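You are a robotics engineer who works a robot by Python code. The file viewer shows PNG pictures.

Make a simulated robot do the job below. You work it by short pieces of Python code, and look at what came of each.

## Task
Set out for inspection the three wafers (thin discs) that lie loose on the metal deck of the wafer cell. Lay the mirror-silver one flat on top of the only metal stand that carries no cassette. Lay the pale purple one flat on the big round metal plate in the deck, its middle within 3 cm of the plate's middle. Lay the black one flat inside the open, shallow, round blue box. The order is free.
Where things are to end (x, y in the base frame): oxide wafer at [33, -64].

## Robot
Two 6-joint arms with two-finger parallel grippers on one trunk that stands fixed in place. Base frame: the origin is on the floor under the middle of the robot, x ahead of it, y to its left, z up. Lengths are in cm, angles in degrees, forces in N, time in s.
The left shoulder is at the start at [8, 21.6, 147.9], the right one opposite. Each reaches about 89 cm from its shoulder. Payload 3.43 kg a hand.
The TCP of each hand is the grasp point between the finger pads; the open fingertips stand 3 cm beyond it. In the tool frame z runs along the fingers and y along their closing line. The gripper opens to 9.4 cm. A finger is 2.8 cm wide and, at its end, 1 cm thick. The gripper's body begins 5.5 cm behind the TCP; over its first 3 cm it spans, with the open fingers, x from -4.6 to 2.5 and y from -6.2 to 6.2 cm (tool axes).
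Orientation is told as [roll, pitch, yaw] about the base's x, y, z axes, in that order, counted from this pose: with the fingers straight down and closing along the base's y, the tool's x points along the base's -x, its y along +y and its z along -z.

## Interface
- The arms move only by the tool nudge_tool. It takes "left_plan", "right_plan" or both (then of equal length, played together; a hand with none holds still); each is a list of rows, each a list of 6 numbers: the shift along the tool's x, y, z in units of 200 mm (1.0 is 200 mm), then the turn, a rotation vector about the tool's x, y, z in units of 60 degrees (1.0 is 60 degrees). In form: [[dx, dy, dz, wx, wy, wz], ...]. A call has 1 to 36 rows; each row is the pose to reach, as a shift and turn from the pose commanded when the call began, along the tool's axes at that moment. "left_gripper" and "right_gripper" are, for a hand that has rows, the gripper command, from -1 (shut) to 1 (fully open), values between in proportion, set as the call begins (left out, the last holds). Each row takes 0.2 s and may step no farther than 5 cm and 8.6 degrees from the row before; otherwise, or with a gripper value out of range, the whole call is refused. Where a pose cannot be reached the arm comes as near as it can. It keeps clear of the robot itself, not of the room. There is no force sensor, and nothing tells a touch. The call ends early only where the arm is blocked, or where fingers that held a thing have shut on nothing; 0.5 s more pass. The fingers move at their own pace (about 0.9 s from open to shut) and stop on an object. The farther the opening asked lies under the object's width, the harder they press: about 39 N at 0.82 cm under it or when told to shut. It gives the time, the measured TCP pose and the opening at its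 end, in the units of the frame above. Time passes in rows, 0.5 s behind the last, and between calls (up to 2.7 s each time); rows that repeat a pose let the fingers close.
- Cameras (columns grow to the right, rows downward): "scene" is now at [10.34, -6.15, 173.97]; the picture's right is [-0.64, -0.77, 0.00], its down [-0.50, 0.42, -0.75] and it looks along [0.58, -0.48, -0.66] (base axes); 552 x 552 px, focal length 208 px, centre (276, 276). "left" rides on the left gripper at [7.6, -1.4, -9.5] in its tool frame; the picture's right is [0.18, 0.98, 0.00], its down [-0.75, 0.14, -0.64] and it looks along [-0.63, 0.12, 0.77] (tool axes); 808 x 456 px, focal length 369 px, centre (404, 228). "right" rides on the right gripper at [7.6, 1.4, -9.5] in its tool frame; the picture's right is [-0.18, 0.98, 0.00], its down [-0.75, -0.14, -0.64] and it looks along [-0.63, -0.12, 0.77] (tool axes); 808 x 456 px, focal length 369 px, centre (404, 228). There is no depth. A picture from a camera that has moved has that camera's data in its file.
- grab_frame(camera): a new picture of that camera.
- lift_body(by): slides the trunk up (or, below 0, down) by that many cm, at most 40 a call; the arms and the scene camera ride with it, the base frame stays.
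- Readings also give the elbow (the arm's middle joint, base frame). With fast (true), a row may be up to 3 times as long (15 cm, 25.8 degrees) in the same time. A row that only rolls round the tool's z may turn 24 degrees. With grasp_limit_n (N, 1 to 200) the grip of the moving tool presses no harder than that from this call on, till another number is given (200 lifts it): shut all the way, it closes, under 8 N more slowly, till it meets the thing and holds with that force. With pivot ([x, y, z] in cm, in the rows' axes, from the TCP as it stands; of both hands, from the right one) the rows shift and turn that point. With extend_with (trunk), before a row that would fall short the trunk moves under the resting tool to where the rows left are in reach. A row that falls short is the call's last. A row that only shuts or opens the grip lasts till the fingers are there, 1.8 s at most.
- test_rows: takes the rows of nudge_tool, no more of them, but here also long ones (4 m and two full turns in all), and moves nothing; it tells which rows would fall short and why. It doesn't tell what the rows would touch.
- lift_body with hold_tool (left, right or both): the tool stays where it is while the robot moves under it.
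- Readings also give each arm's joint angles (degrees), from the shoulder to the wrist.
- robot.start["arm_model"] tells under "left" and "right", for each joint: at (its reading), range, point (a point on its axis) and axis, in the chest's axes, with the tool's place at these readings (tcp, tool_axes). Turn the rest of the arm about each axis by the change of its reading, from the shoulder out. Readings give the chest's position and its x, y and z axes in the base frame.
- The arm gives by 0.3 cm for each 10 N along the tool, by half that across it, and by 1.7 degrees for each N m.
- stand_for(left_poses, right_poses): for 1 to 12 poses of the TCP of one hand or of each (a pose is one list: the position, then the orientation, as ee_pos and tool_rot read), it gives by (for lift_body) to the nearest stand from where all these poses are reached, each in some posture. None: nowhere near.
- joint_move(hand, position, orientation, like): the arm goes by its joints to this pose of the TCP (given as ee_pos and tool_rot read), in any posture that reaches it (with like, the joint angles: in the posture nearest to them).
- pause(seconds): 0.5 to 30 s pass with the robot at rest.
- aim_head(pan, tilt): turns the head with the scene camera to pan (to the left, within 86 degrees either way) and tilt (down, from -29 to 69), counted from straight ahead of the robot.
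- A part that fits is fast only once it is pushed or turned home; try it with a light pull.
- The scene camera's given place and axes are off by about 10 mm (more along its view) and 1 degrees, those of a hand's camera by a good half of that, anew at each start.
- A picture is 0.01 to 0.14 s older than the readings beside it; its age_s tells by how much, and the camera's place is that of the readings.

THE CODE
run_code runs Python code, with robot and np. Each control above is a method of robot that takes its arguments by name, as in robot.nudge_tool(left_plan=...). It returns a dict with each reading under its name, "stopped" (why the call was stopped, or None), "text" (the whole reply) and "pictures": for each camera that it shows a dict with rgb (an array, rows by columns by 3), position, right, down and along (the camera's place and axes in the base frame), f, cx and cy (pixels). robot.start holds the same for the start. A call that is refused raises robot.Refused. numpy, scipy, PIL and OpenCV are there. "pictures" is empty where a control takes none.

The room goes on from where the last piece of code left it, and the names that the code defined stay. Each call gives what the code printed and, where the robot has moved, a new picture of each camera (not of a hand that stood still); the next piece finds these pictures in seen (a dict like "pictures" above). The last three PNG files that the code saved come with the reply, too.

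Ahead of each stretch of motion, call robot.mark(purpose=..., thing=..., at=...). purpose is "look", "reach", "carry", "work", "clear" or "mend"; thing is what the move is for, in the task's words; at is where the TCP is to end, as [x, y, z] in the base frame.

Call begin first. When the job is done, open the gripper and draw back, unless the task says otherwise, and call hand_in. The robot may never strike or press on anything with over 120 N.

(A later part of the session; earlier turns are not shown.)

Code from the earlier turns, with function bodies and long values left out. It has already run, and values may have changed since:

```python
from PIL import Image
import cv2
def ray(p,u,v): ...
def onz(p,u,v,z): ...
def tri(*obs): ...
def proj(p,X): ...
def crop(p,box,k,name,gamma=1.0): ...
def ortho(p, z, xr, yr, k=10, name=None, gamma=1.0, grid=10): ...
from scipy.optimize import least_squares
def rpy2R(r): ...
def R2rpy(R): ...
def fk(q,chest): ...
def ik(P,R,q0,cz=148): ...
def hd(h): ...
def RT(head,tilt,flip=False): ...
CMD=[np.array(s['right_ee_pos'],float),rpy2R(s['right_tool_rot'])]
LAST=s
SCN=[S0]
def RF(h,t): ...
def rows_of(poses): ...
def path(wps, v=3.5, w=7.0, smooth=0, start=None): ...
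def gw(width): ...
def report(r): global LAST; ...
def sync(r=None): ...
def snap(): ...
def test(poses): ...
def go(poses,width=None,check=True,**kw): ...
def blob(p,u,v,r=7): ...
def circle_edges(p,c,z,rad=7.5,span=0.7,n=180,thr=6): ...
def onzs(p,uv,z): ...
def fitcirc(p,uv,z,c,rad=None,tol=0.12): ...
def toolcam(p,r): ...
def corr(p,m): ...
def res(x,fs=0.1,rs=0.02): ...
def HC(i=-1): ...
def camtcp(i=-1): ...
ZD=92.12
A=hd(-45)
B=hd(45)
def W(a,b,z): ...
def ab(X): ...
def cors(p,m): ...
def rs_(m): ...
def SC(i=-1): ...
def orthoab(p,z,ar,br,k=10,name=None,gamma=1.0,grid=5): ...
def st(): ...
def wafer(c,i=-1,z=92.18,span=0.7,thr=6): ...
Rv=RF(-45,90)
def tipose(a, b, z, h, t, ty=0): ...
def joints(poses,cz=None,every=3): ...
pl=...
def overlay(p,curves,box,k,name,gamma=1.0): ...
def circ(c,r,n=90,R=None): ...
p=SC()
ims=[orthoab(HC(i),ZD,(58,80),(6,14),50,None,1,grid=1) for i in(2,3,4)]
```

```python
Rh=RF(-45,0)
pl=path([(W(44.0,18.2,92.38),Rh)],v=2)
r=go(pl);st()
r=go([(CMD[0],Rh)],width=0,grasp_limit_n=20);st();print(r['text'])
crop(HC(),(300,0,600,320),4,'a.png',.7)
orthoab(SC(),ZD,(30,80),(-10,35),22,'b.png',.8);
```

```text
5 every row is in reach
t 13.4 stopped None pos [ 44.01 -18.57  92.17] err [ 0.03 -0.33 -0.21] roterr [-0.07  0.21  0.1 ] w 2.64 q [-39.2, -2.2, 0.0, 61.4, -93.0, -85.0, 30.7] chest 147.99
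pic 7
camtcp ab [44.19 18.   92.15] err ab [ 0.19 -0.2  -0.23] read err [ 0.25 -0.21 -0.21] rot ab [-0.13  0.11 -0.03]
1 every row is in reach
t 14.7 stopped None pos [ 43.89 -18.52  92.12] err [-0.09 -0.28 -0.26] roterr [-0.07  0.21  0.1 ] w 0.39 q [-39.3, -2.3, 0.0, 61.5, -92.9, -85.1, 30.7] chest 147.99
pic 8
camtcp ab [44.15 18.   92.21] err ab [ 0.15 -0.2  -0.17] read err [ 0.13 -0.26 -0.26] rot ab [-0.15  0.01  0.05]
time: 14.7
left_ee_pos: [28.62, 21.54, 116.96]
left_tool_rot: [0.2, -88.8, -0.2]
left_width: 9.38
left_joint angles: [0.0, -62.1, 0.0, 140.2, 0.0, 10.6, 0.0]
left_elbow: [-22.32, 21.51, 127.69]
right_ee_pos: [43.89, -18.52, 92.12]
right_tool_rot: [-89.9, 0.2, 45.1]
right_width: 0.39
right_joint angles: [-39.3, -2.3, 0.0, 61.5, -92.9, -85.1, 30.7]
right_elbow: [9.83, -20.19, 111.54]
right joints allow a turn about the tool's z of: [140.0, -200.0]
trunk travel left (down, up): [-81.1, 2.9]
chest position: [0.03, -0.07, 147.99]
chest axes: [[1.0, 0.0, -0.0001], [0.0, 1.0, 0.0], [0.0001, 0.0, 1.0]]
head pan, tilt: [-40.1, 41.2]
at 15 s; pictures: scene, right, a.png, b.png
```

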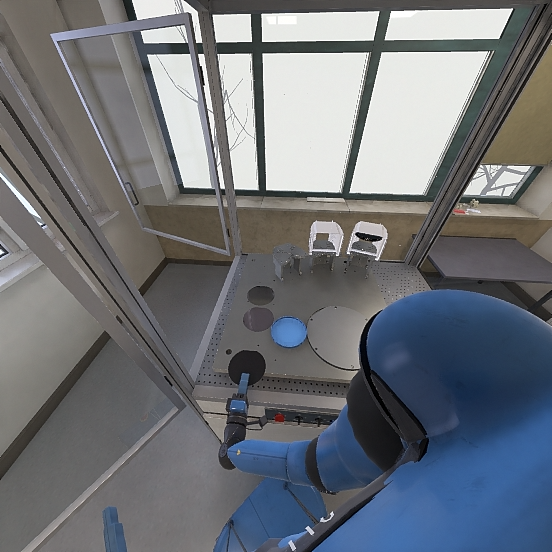

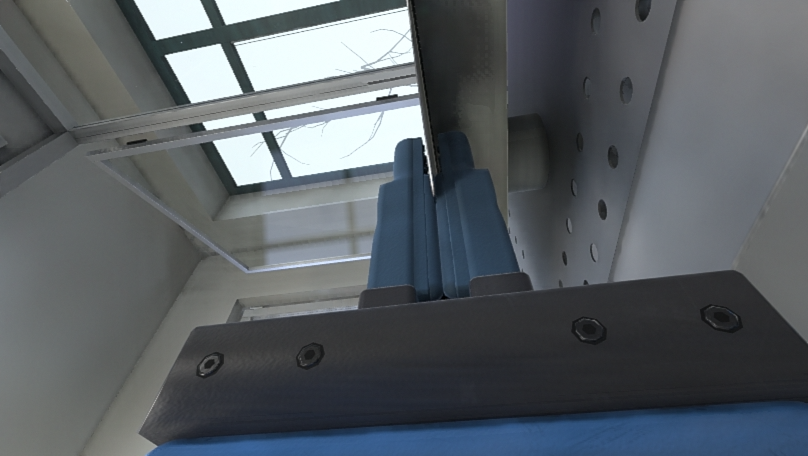

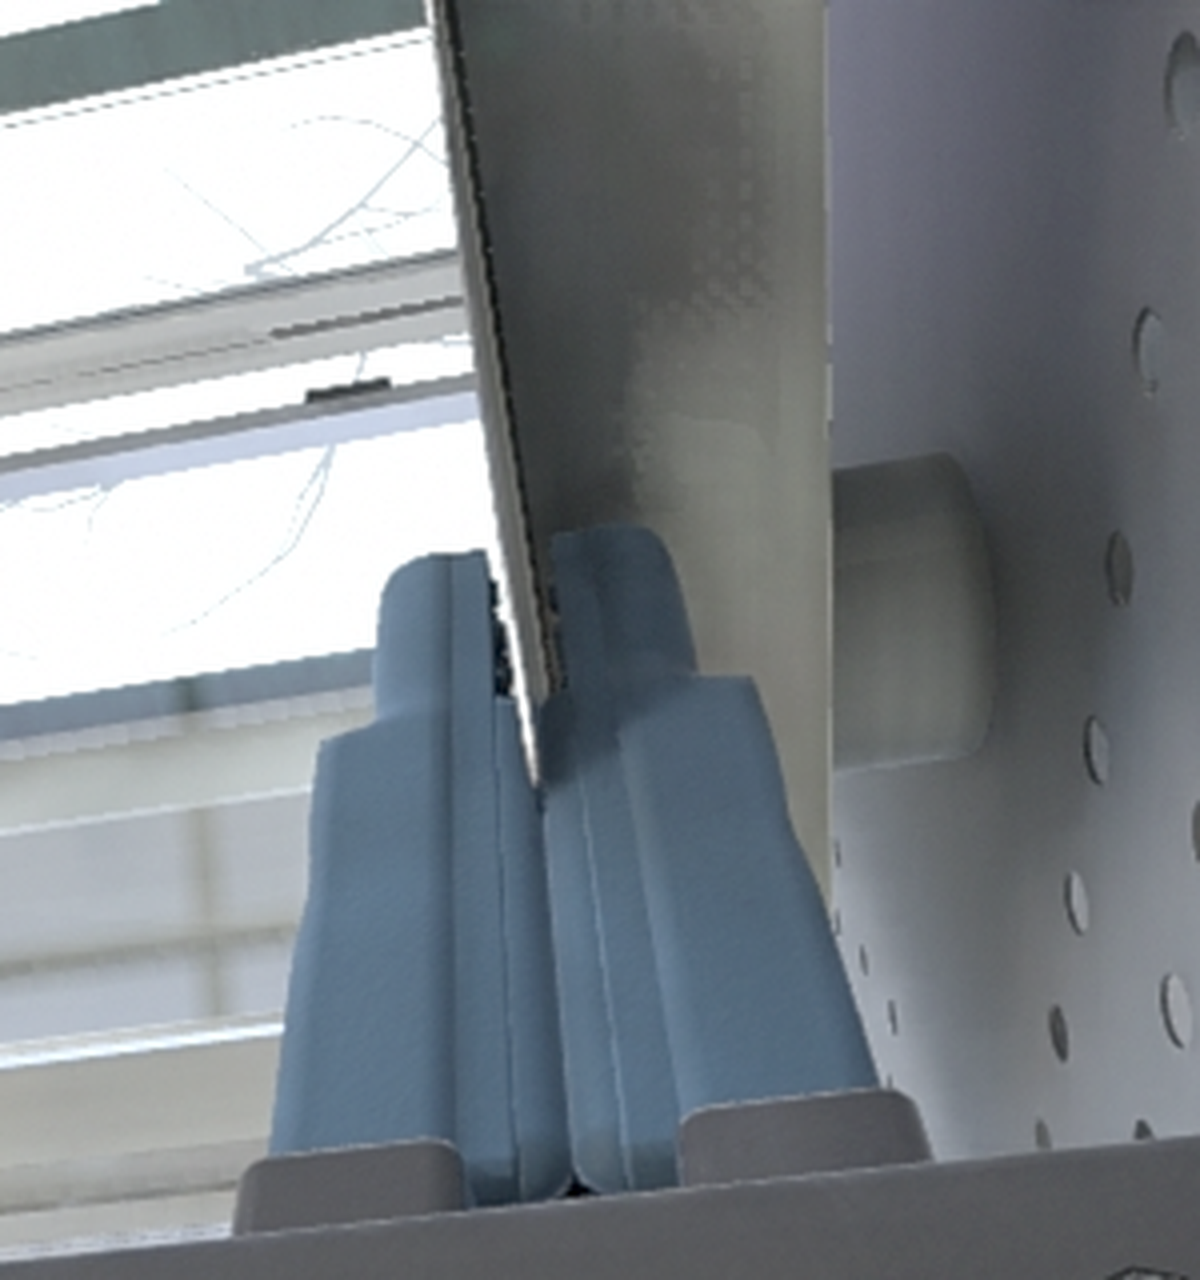

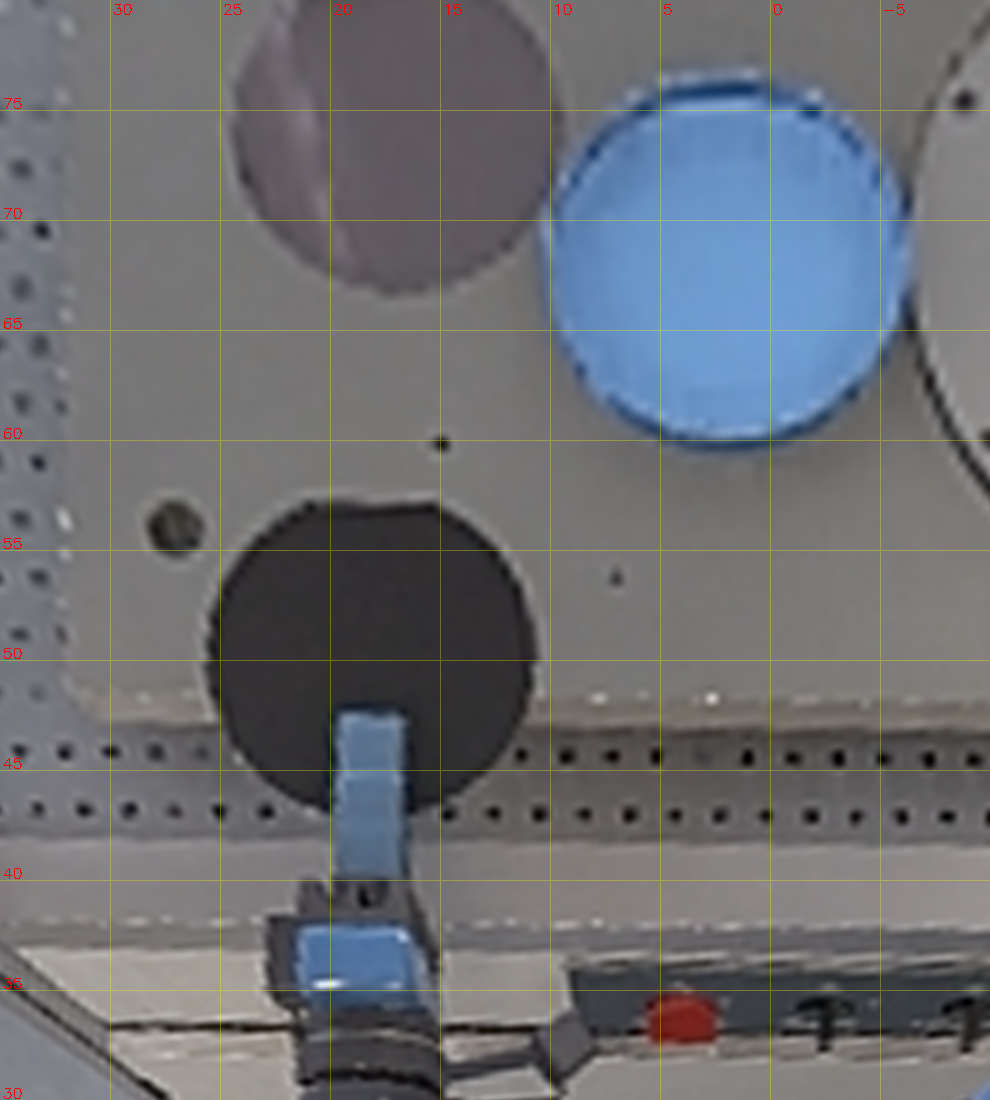

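```python
CMD[0]=CMD[0]+W(0.13,-0.2,-0.12)
WC=np.array([0,0,6.28])
def wpose(a,b,z,h,t):
    R=RF(h,t);return (W(a,b,z)-R@WC,R)
def handpts(w):
    h=w/2
    return np.array([[x,y,z] for x in(-1.4,1.4) for y,z in((h+1.05,3),(h+1.05,1.5),(h+1.7,.5),(h+1.9,-2),(h+1.9,-4))]+[[x,6.2,z] for x in(-4.6,2.5) for z in(-5.5,-8.5,-12)]+[[9,4,-9.5],[0,5,-20]])
def clear(poses,w,held=False):
    out=[]
    for P,R in poses:
        X=ab(P+handpts(w)@R.T)
        g=np.where(X[:,0]>47.9,92.2,np.where(X[:,0]>39.5,86.6,70))
        m=(X[:,2]-g).min()
        out.append((round(m,1),round(circ(P+R@WC,7.5,R=R)[:,2].min()-92.2,1)) if held else round(m,1))
    print('clear',np.array(out).T)
pl=path([wpose(50.8,17.5,96,-45,2),wpose(58,8,100,-45,13),wpose(66.5,2,99,-45,21)],v=3,smooth=1.2)
clear(pl,.4,True);joints(pl)
robot.mark(purpose='carry',thing='black wafer',at=list(wpose(68.3,2,95.1,-45,21)[0]))
r=go(pl);st()
crop(HC(),(300,0,808,320),3,'a.png',.8)
orthoab(SC(),99,(45,85),(-15,25),25,'b.png',.8);
```

```text
clear [[4.9 6.7 3.5 4.6 5.4 6.4 7.  4.7 4.9 5.1 5.2]
 [1.2 2.7 3.9 4.6 5.2 5.6 5.7 5.3 4.8 4.4 4.1]]
0 [-39.  -4.   0.  67. -92. -85.  27.] 0.0 elbow ab [ 21.  -9. 112.] wrist ab [24. 18. 94.]
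3 [-30. -15.   0.  91. -87. -74.  13.] 0.0 elbow ab [ 19. -15. 112.] wrist ab [ 27.  14. 101.]
6 [-10. -22.   0. 106. -77. -54.  -3.] 0.0 elbow ab [ 15. -18. 113.] wrist ab [ 33.   7. 106.]
9 [ 12. -20.   0. 108. -57. -37. -26.] 0.0 elbow ab [ 14. -14. 113.] wrist ab [ 40.   3. 108.]
10 [ 15. -19.   0. 108. -52. -35. -32.] 0.0 elbow ab [ 14. -14. 112.] wrist ab [ 41.   2. 109.]
11 every row is in reach
t 17.3 stopped None pos [ 44.49 -41.66 101.27] err [ 0.2  -0.2   0.02] roterr [-0.42  0.14  0.3 ] w 0.4 q [15.8, -18.4, 0.0, 108.3, -52.0, -35.2, -33.0] chest 147.99
pic 9
camtcp ab [ 60.88   2.04 101.43] err ab [0.24 0.04 0.18] read err [0.28 0.   0.02] rot ab [-0.38 -0.12  0.26]
at 17 s; pictures: scene, right, a.png, b.png
```

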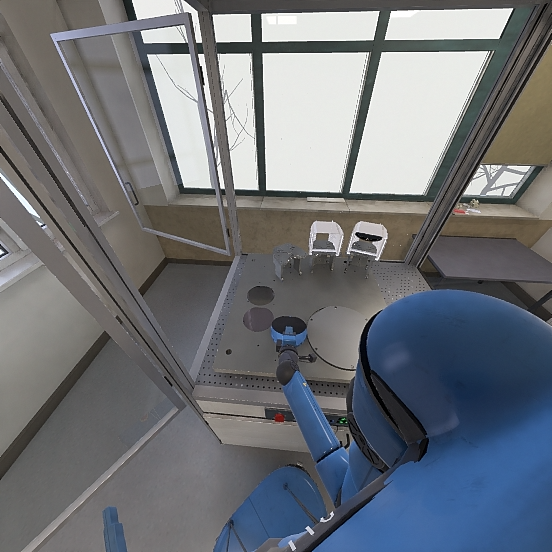

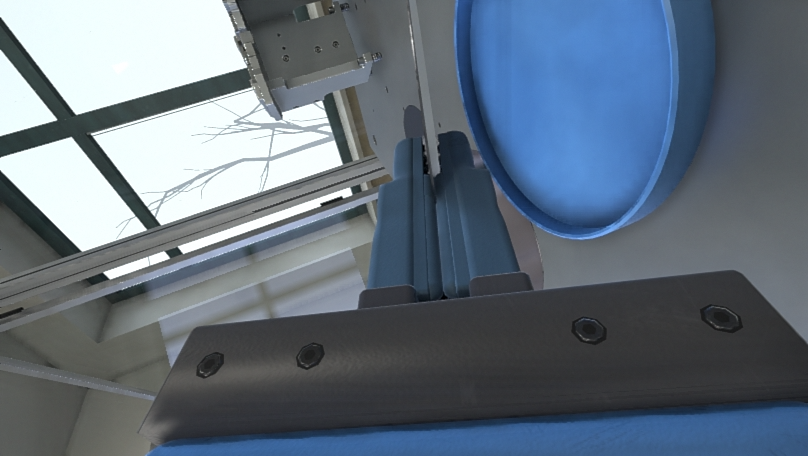

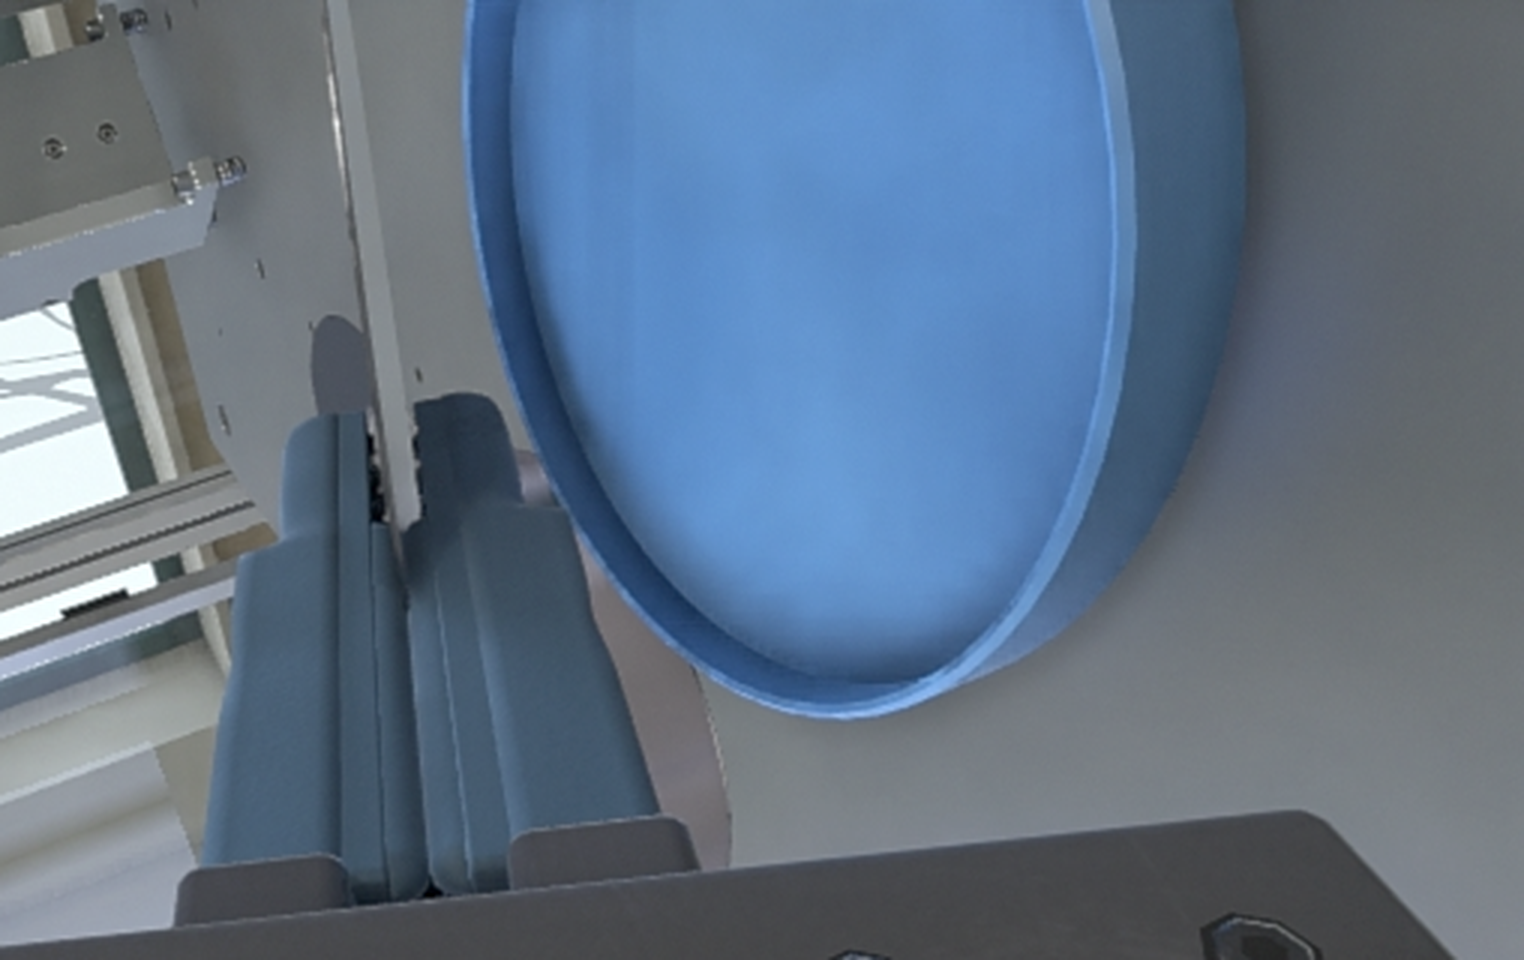

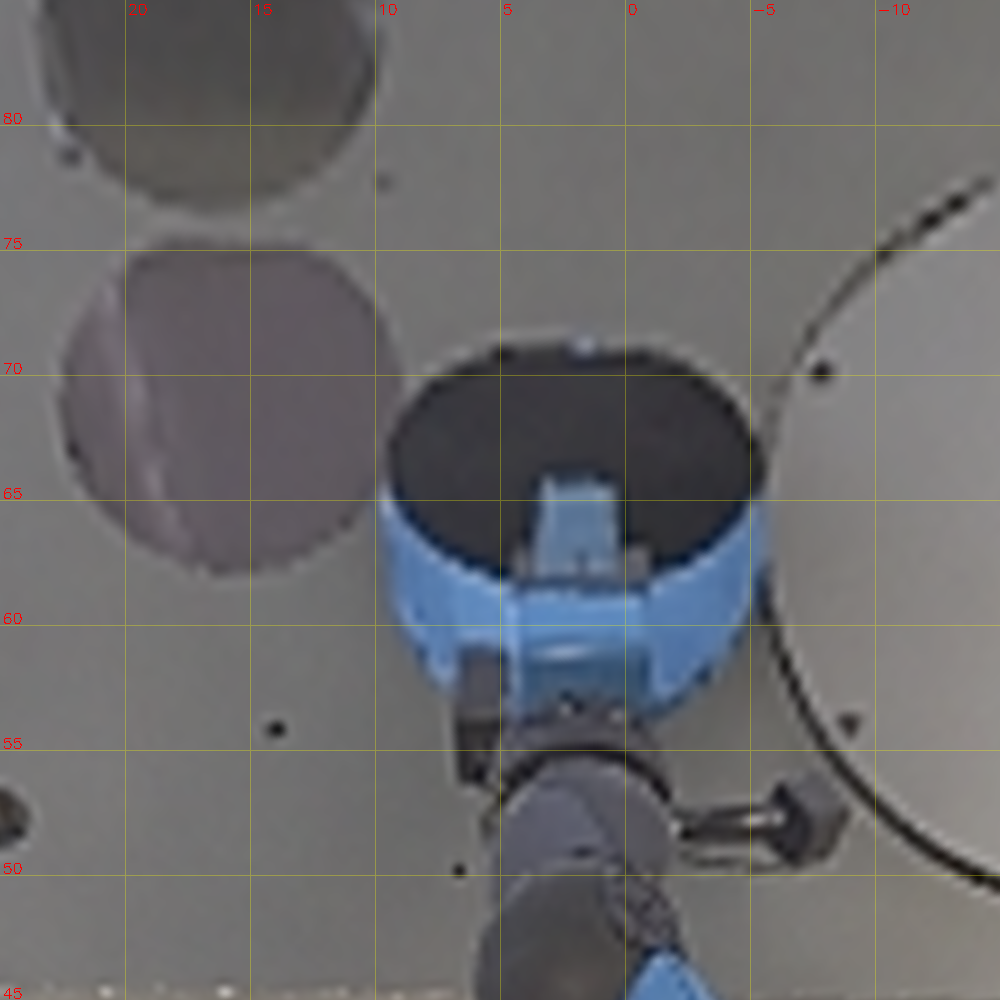

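```python
def cp(L,off=(300,0),k=3):return np.array(L,float)/k+off
ob=cp([(1233,0),(1243,100),(1245,180),(1235,290),(1212,390),(1175,490),(1120,570),(1060,635)])
ot=cp([(1110,0),(1127,100),(1136,200),(1132,300),(1118,400),(1092,500),(1040,600),(980,670),(910,707),(845,719),(770,708),(700,670),(620,590),(550,475),(505,360),(476,240),(464,120),(465,0)])
it=cp([(1086,0),(1104,100),(1112,200),(1110,300),(1097,400),(1068,500),(1015,600),(960,660)])
fl=cp([(516,0),(511,100),(520,220),(545,340),(590,460),(660,570),(740,645),(810,675),(880,683)])
p=HC()
def f(x):
    a,b,ro,ri,zt,zf,zd=x;d=lambda uv,z,r:np.linalg.norm(ab(onzs(p,uv,z))[:,:2]-[a,b],axis=1)-r
    return np.r_[d(ob,zd,ro),d(ot,zt,ro),d(it,zt,ri),d(fl,zf,ri),(zd-92.15)*1]
r=least_squares(f,[68,2,8.1,7.9,93.3,92.3,92.15]);print(r.x,r.fun.std())
crop(p,(200,0,420,150),7,'a.png',.7)
```

```text
[67.69  1.98  8.11  7.86 93.53 92.53 92.16] 0.04730939332290492
at 17 s; pictures: a.png
```

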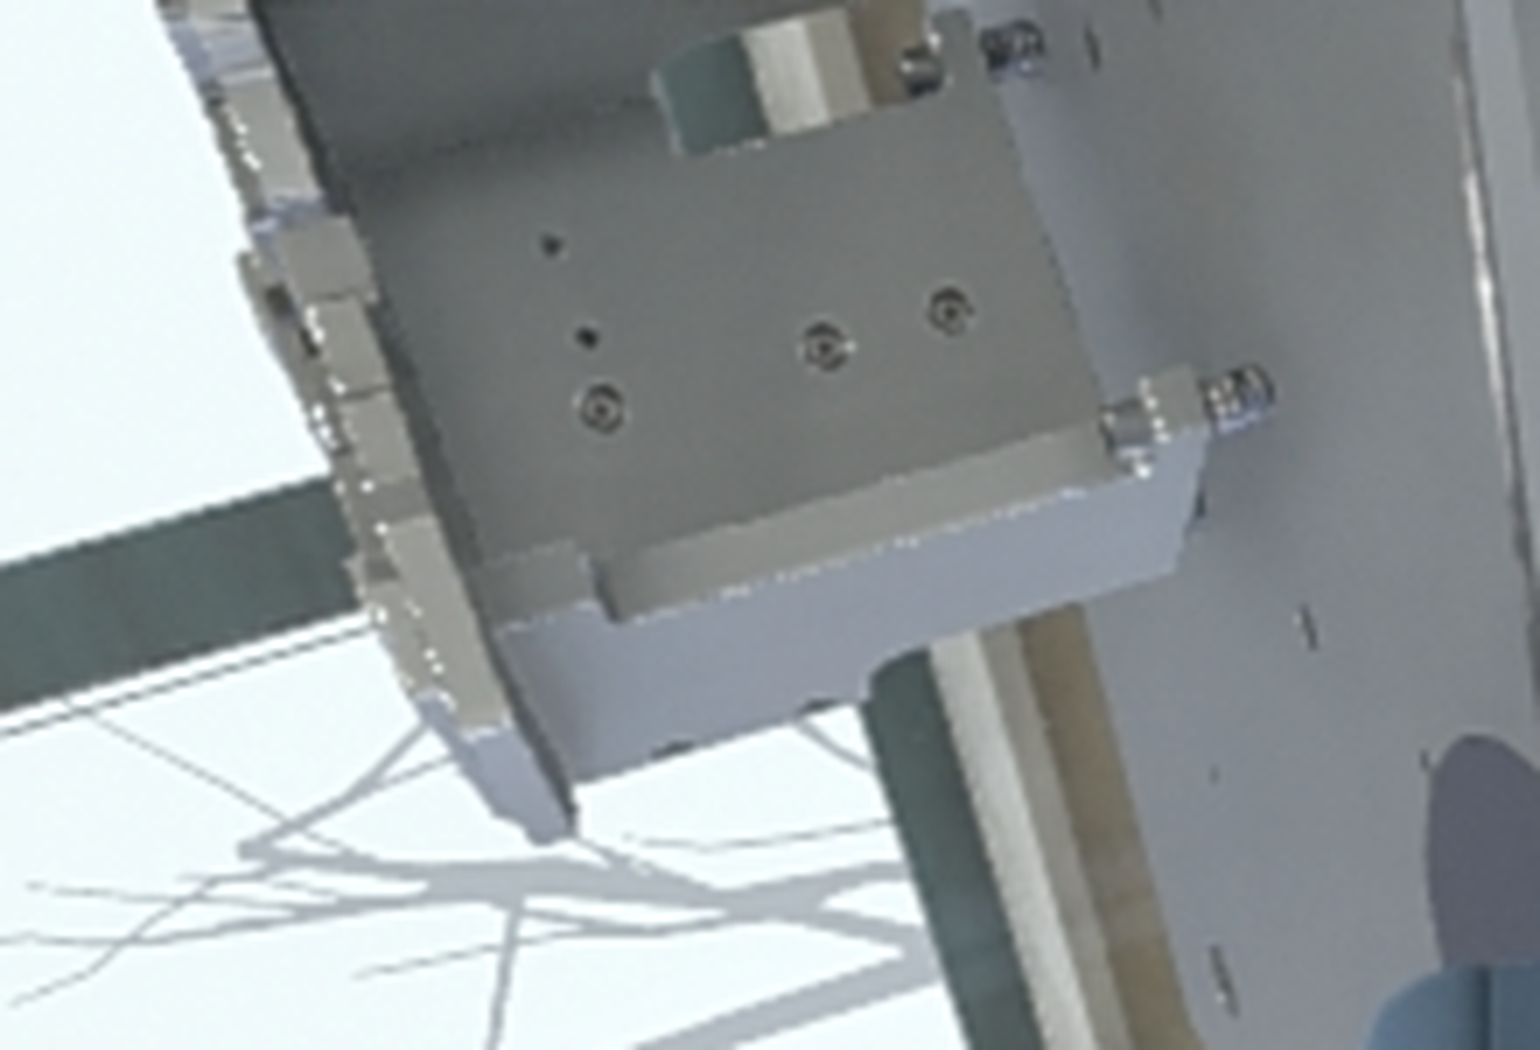

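```python
E=W(0.2,0,0.08)
def off(p):return (p[0]-E,p[1])
pl=path([off(wpose(67.9,2,96.8,-45,21)),off(wpose(68.3,2,95.5,-45,21))],v=1.2,smooth=.7)
clear(pl,3.6,True)
r=go(pl);st()
P,R=camtcp();print('wafer centre',ab(P+R@WC))
overlay(HC(),[(circ(P+R@WC,7.5,60,R),(255,0,0)),(circ(W(67.7,2,93.53),8.11),(0,255,0))],(300,0,808,320),3,'a.png',.8)
overlay(SC(),[(circ(P+R@WC,7.5,60,R),(255,0,0))],(255,300,325,370),14,'b.png',.8)
```

```text
clear [[4.8 4.  3.  2.1 1.7]
 [3.7 2.9 1.9 1.  0.5]]
5 every row is in reach
t 18.6 stopped None pos [ 45.54 -42.73  97.57] err [ 0.12 -0.14 -0.1 ] roterr [-0.42  0.14  0.2 ] w 0.4 q [17.5, -15.5, 0.0, 99.4, -58.3, -30.4, -25.6] chest 147.99
pic 10
camtcp ab [62.38  1.88 97.79] err ab [ 0.14 -0.12  0.12] read err [ 0.18 -0.01 -0.1 ] rot ab [-0.37 -0.14  0.16]
wafer centre [68.25  1.89 95.56]
at 19 s; pictures: scene, right, a.png, b.png
```

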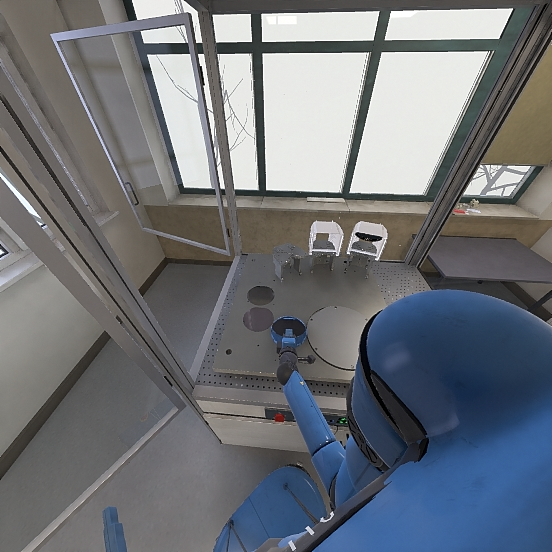

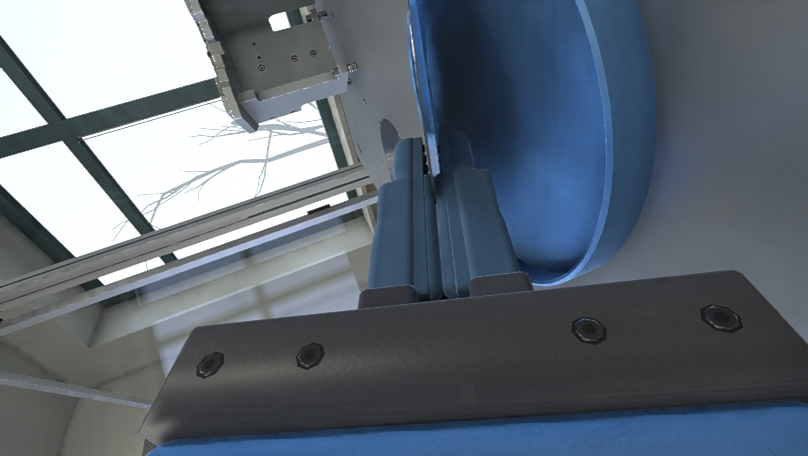

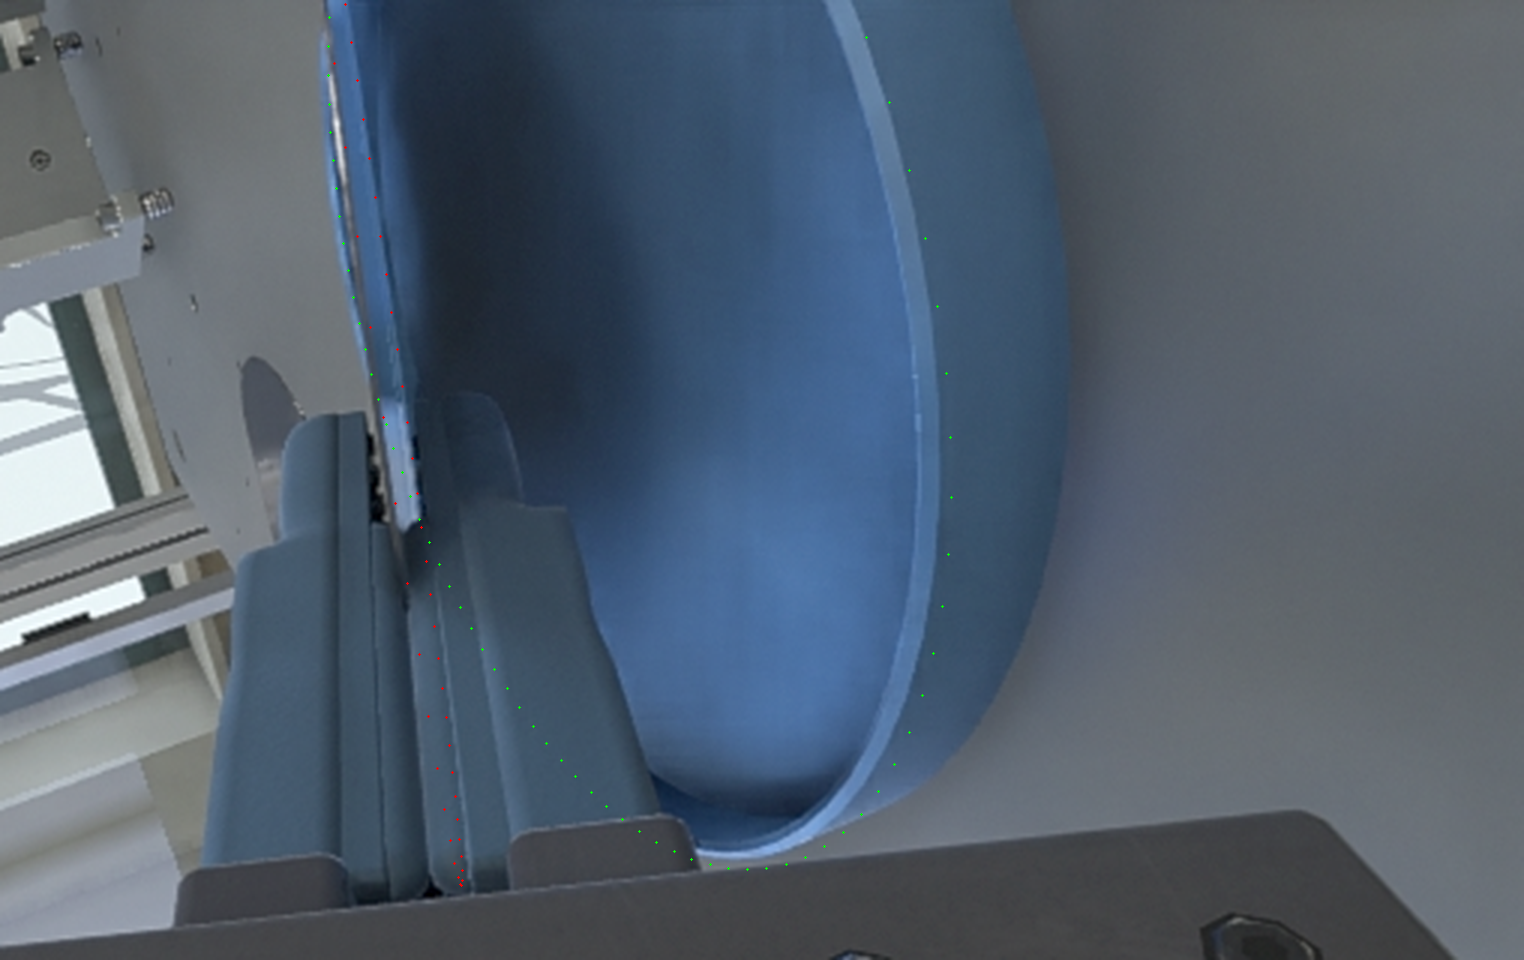

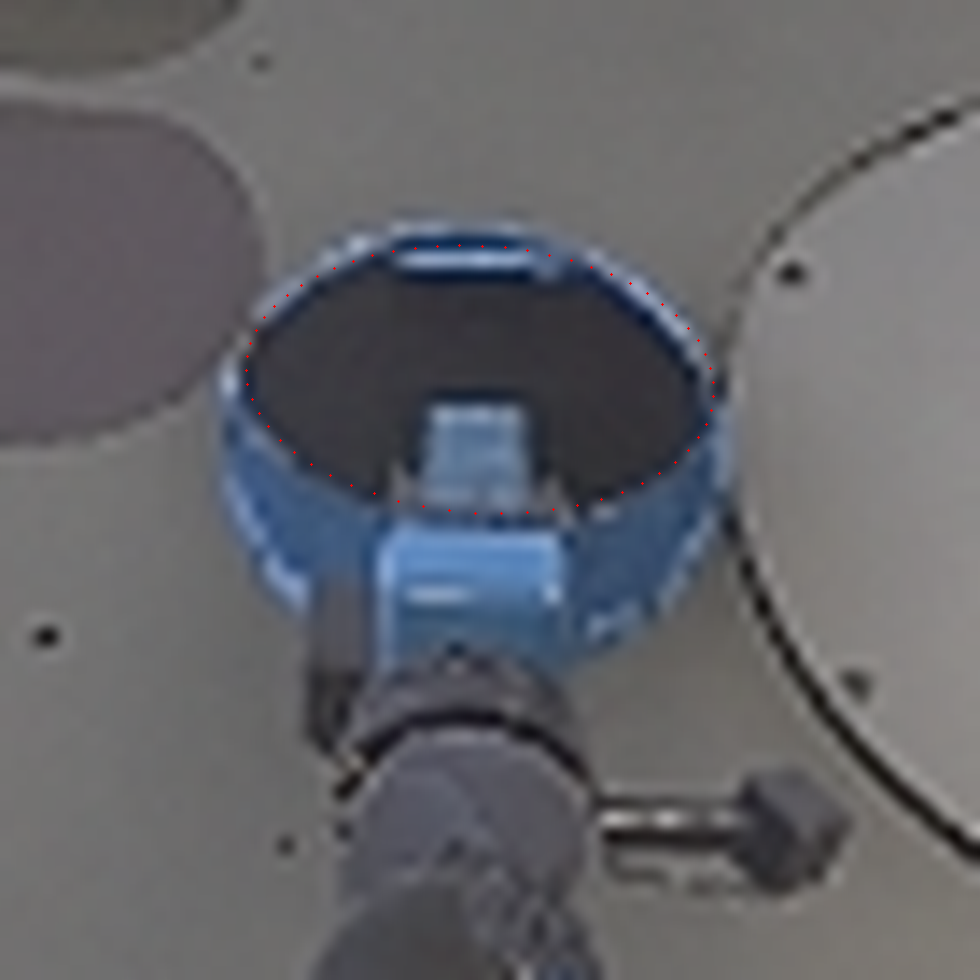

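```python
r=go([(CMD[0]+W(0.15,0.05,-0.2),CMD[1])],width=3.6);st()
crop(HC(),(300,0,808,320),2,'a.png',.8)
def cpose(a,b,z,h,t,pt):
    R=RF(h,t);return (W(a,b,z)-R@np.array(pt,float),R)
CP=[0,1.6,-1.22]
c0=ab(CMD[0]+CMD[1]@CP);print(c0)
pl=path([cpose(c0[0]+.55*f,c0[1],c0[2]+1.45*f,-45,21+31*f,CP) for f in(.25,.5,.75,1)],w=6)
clear(pl,3.6);print('tip',ab(pl[-1][0]+pl[-1][1]@[0,1.8,3]))
r=go(pl);st()
crop(HC(),(300,0,808,320),2,'c.png',.8)
crop(SC(),(255,300,325,370),12,'b.png',.8)
```

```text
1 every row is in reach
t 19.4 stopped None pos [ 45.57 -42.83  97.62] err [ 0.01 -0.17  0.15] roterr [-0.21  0.21  0.3 ] w 3.63 q [17.6, -15.3, 0.0, 99.1, -58.4, -30.2, -25.5] chest 147.99
pic 11
camtcp ab [62.39  2.06 97.56] err ab [-0.    0.01  0.09] read err [ 0.12 -0.11  0.15] rot ab [-0.36 -0.14  0.13]
[60.67  2.05 96.41]
clear [1.5 1.5 1.4 1.4 1.5 1.5 1.6]
tip [63.67  2.05 94.42]
7 every row is in reach
t 21.3 stopped None pos [ 46.44 -43.28  98.  ] err [ 0.28 -0.01  0.11] roterr [-0.28  0.28  0.2 ] w 3.63 q [23.4, -5.4, 0.0, 107.0, -14.6, -66.4, -67.0] chest 147.99
pic 12
camtcp ab [63.44  2.12 98.1 ] err ab [0.2  0.07 0.22] read err [0.2  0.18 0.11] rot ab [-0.35 -0.02  0.08]
at 21 s; pictures: scene, right, a.png, c.png, b.png
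```

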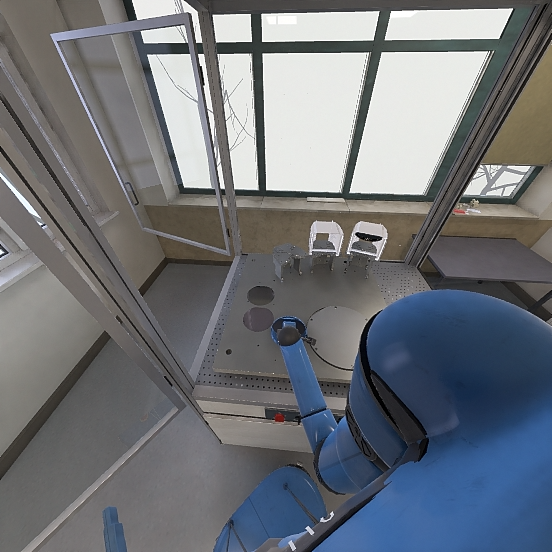

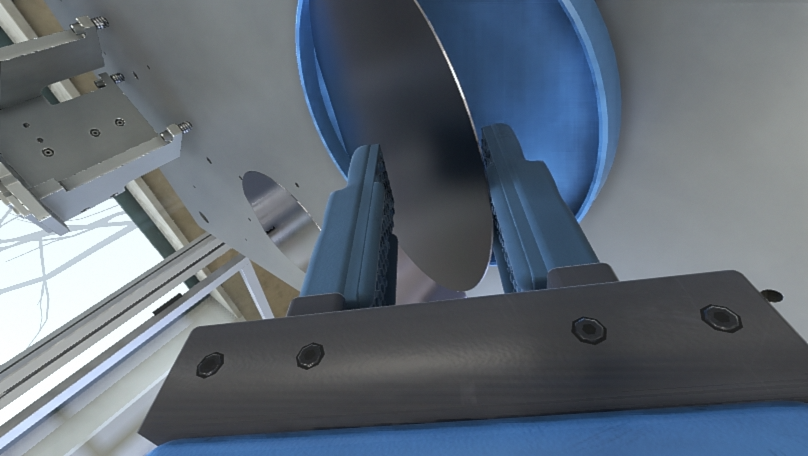

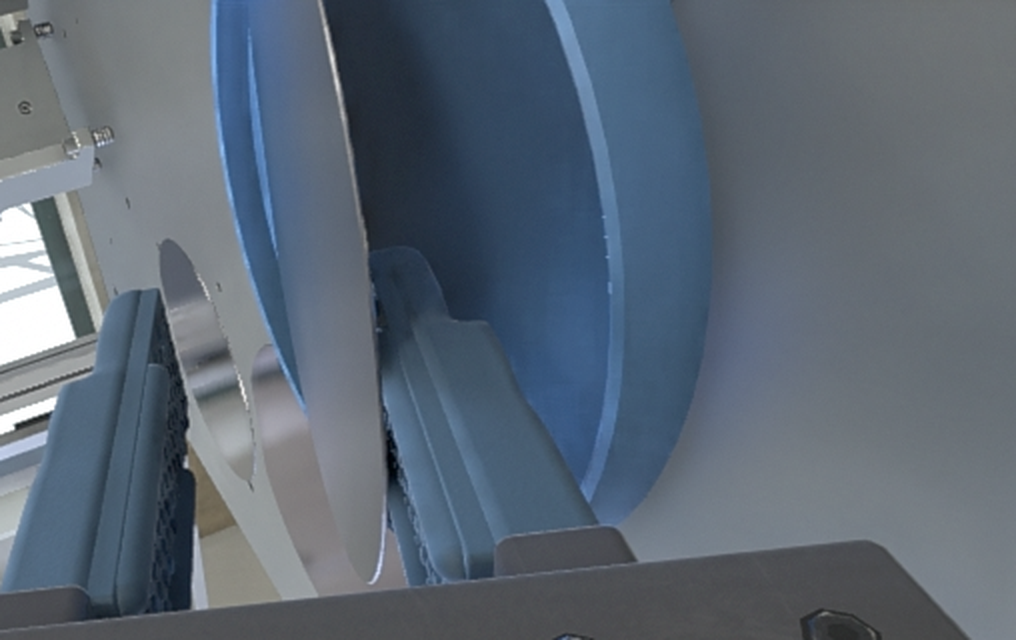

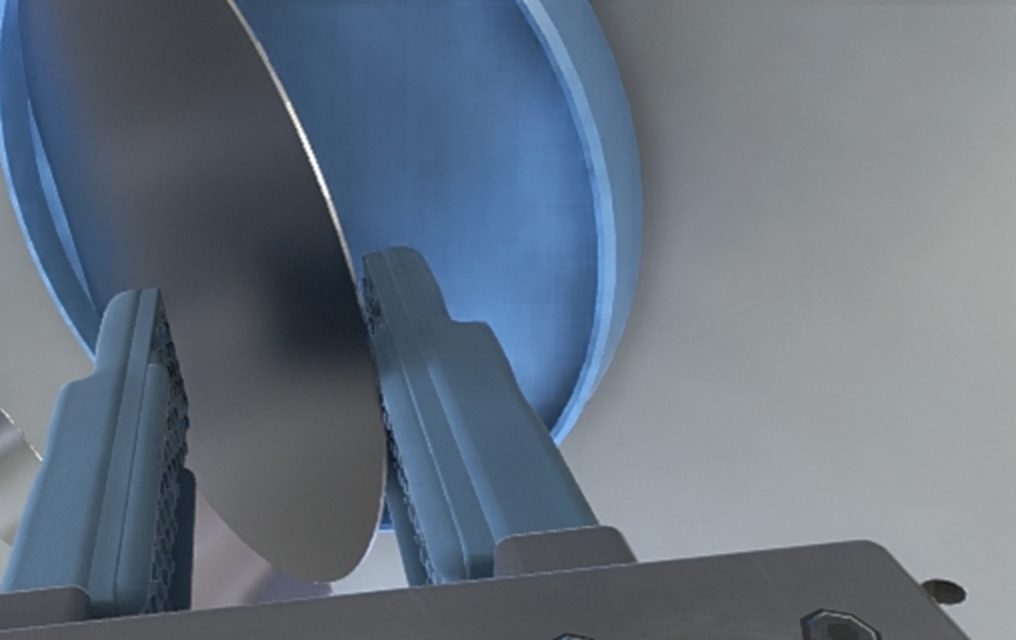

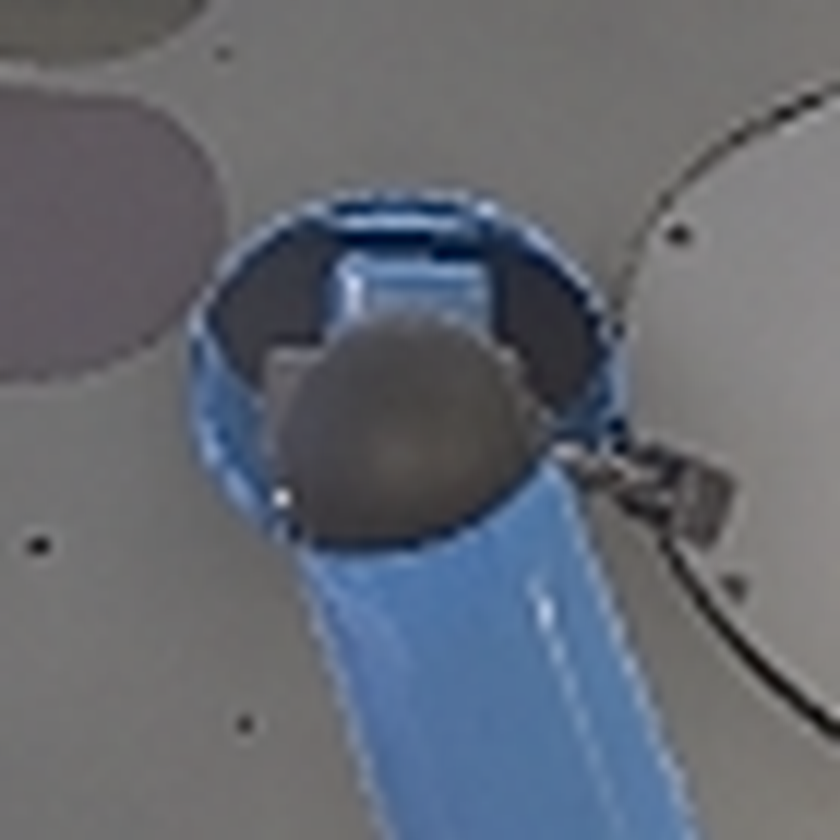

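```python
pl=path([(CMD[0]+W(-2.2,-0.05,-0.1),CMD[1])],v=0.6)
r=go(pl);st()
crop(HC(),(250,0,758,320),3,'a.png',.8)
```

```text
6 every row is in reach
t 22.8 stopped None pos [ 44.52 -41.72  97.95] err [-0.05  0.03  0.16] roterr [-0.28  0.28  0.2 ] w 3.63 q [22.0, -8.8, 0.0, 110.0, -15.5, -66.3, -65.4] chest 147.99
pic 13
camtcp ab [61.15  1.96 97.99] err ab [ 0.11 -0.04  0.2 ] read err [-0.06 -0.02  0.16] rot ab [-0.33  0.06  0.03]
at 23 s; pictures: scene, right, a.png
```

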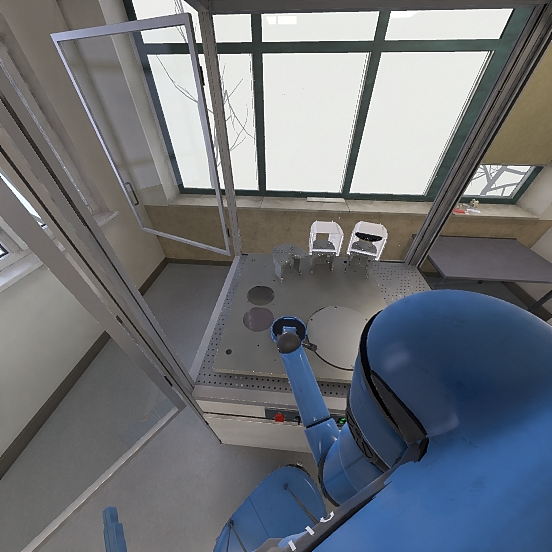

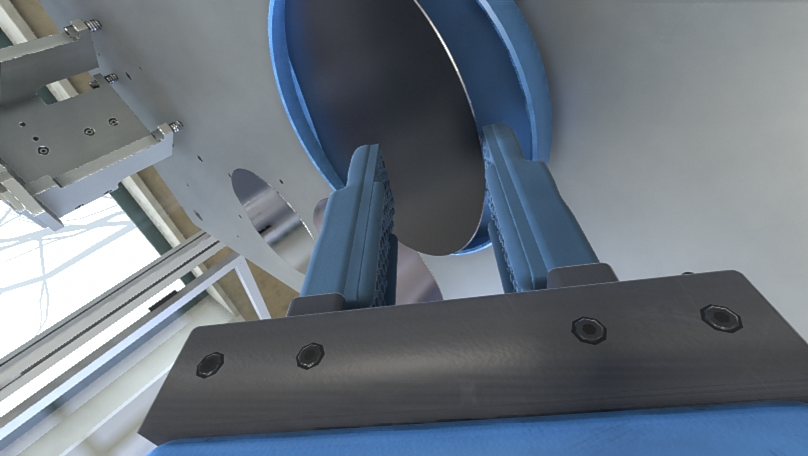

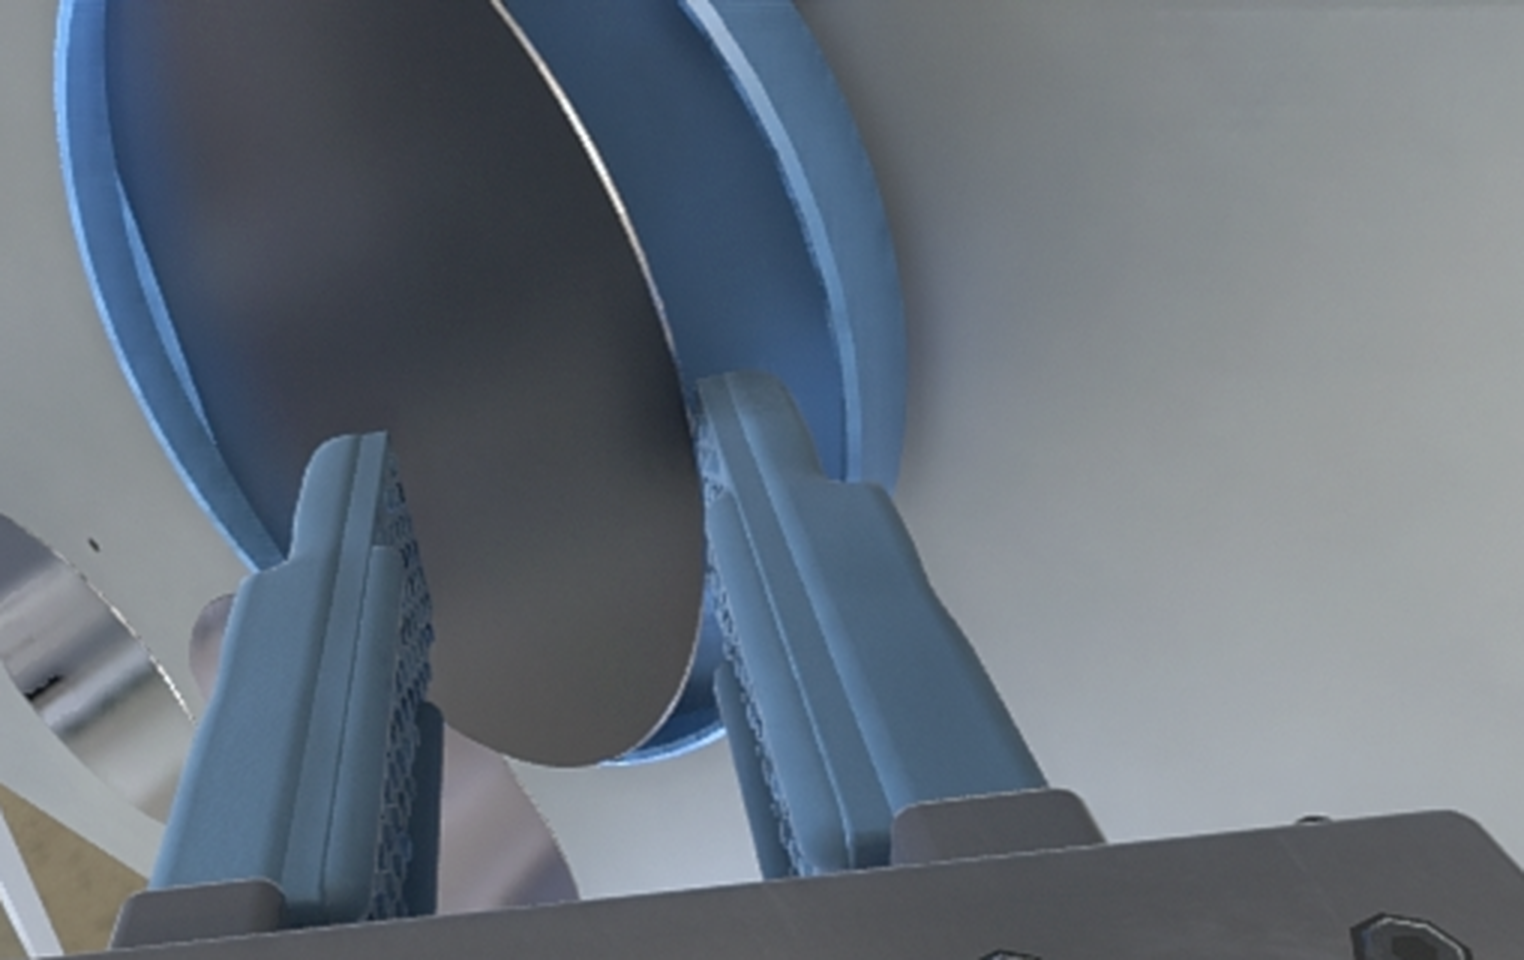

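```python
T=CMD[0]+W(-1.7,0,-0.15)
robot.mark(purpose='clear',thing='black wafer',at=list(T))
pl=path([(T,CMD[1])],v=0.45)
r=go(pl);st()
crop(HC(),(230,0,738,320),3,'a.png',.8)
wafer((68.1,2),z=92.6,span=.5);
```

```text
6 every row is in reach
t 24.4 stopped None pos [ 43.26 -40.52  97.66] err [-0.11  0.02  0.02] roterr [-0.28  0.28  0.2 ] w 3.63 q [20.7, -11.4, 0.0, 112.1, -16.4, -66.2, -63.9] chest 147.99
pic 14
camtcp ab [59.41  1.95 97.82] err ab [ 0.07 -0.05  0.18] read err [-0.1  -0.06  0.02] rot ab [-0.47 -0.    0.01]
wafer ab [68.1   1.96] r 7.359 n 154 sd 0.025 z for r=7.48 92.39
at 24 s; pictures: scene, right, a.png
```

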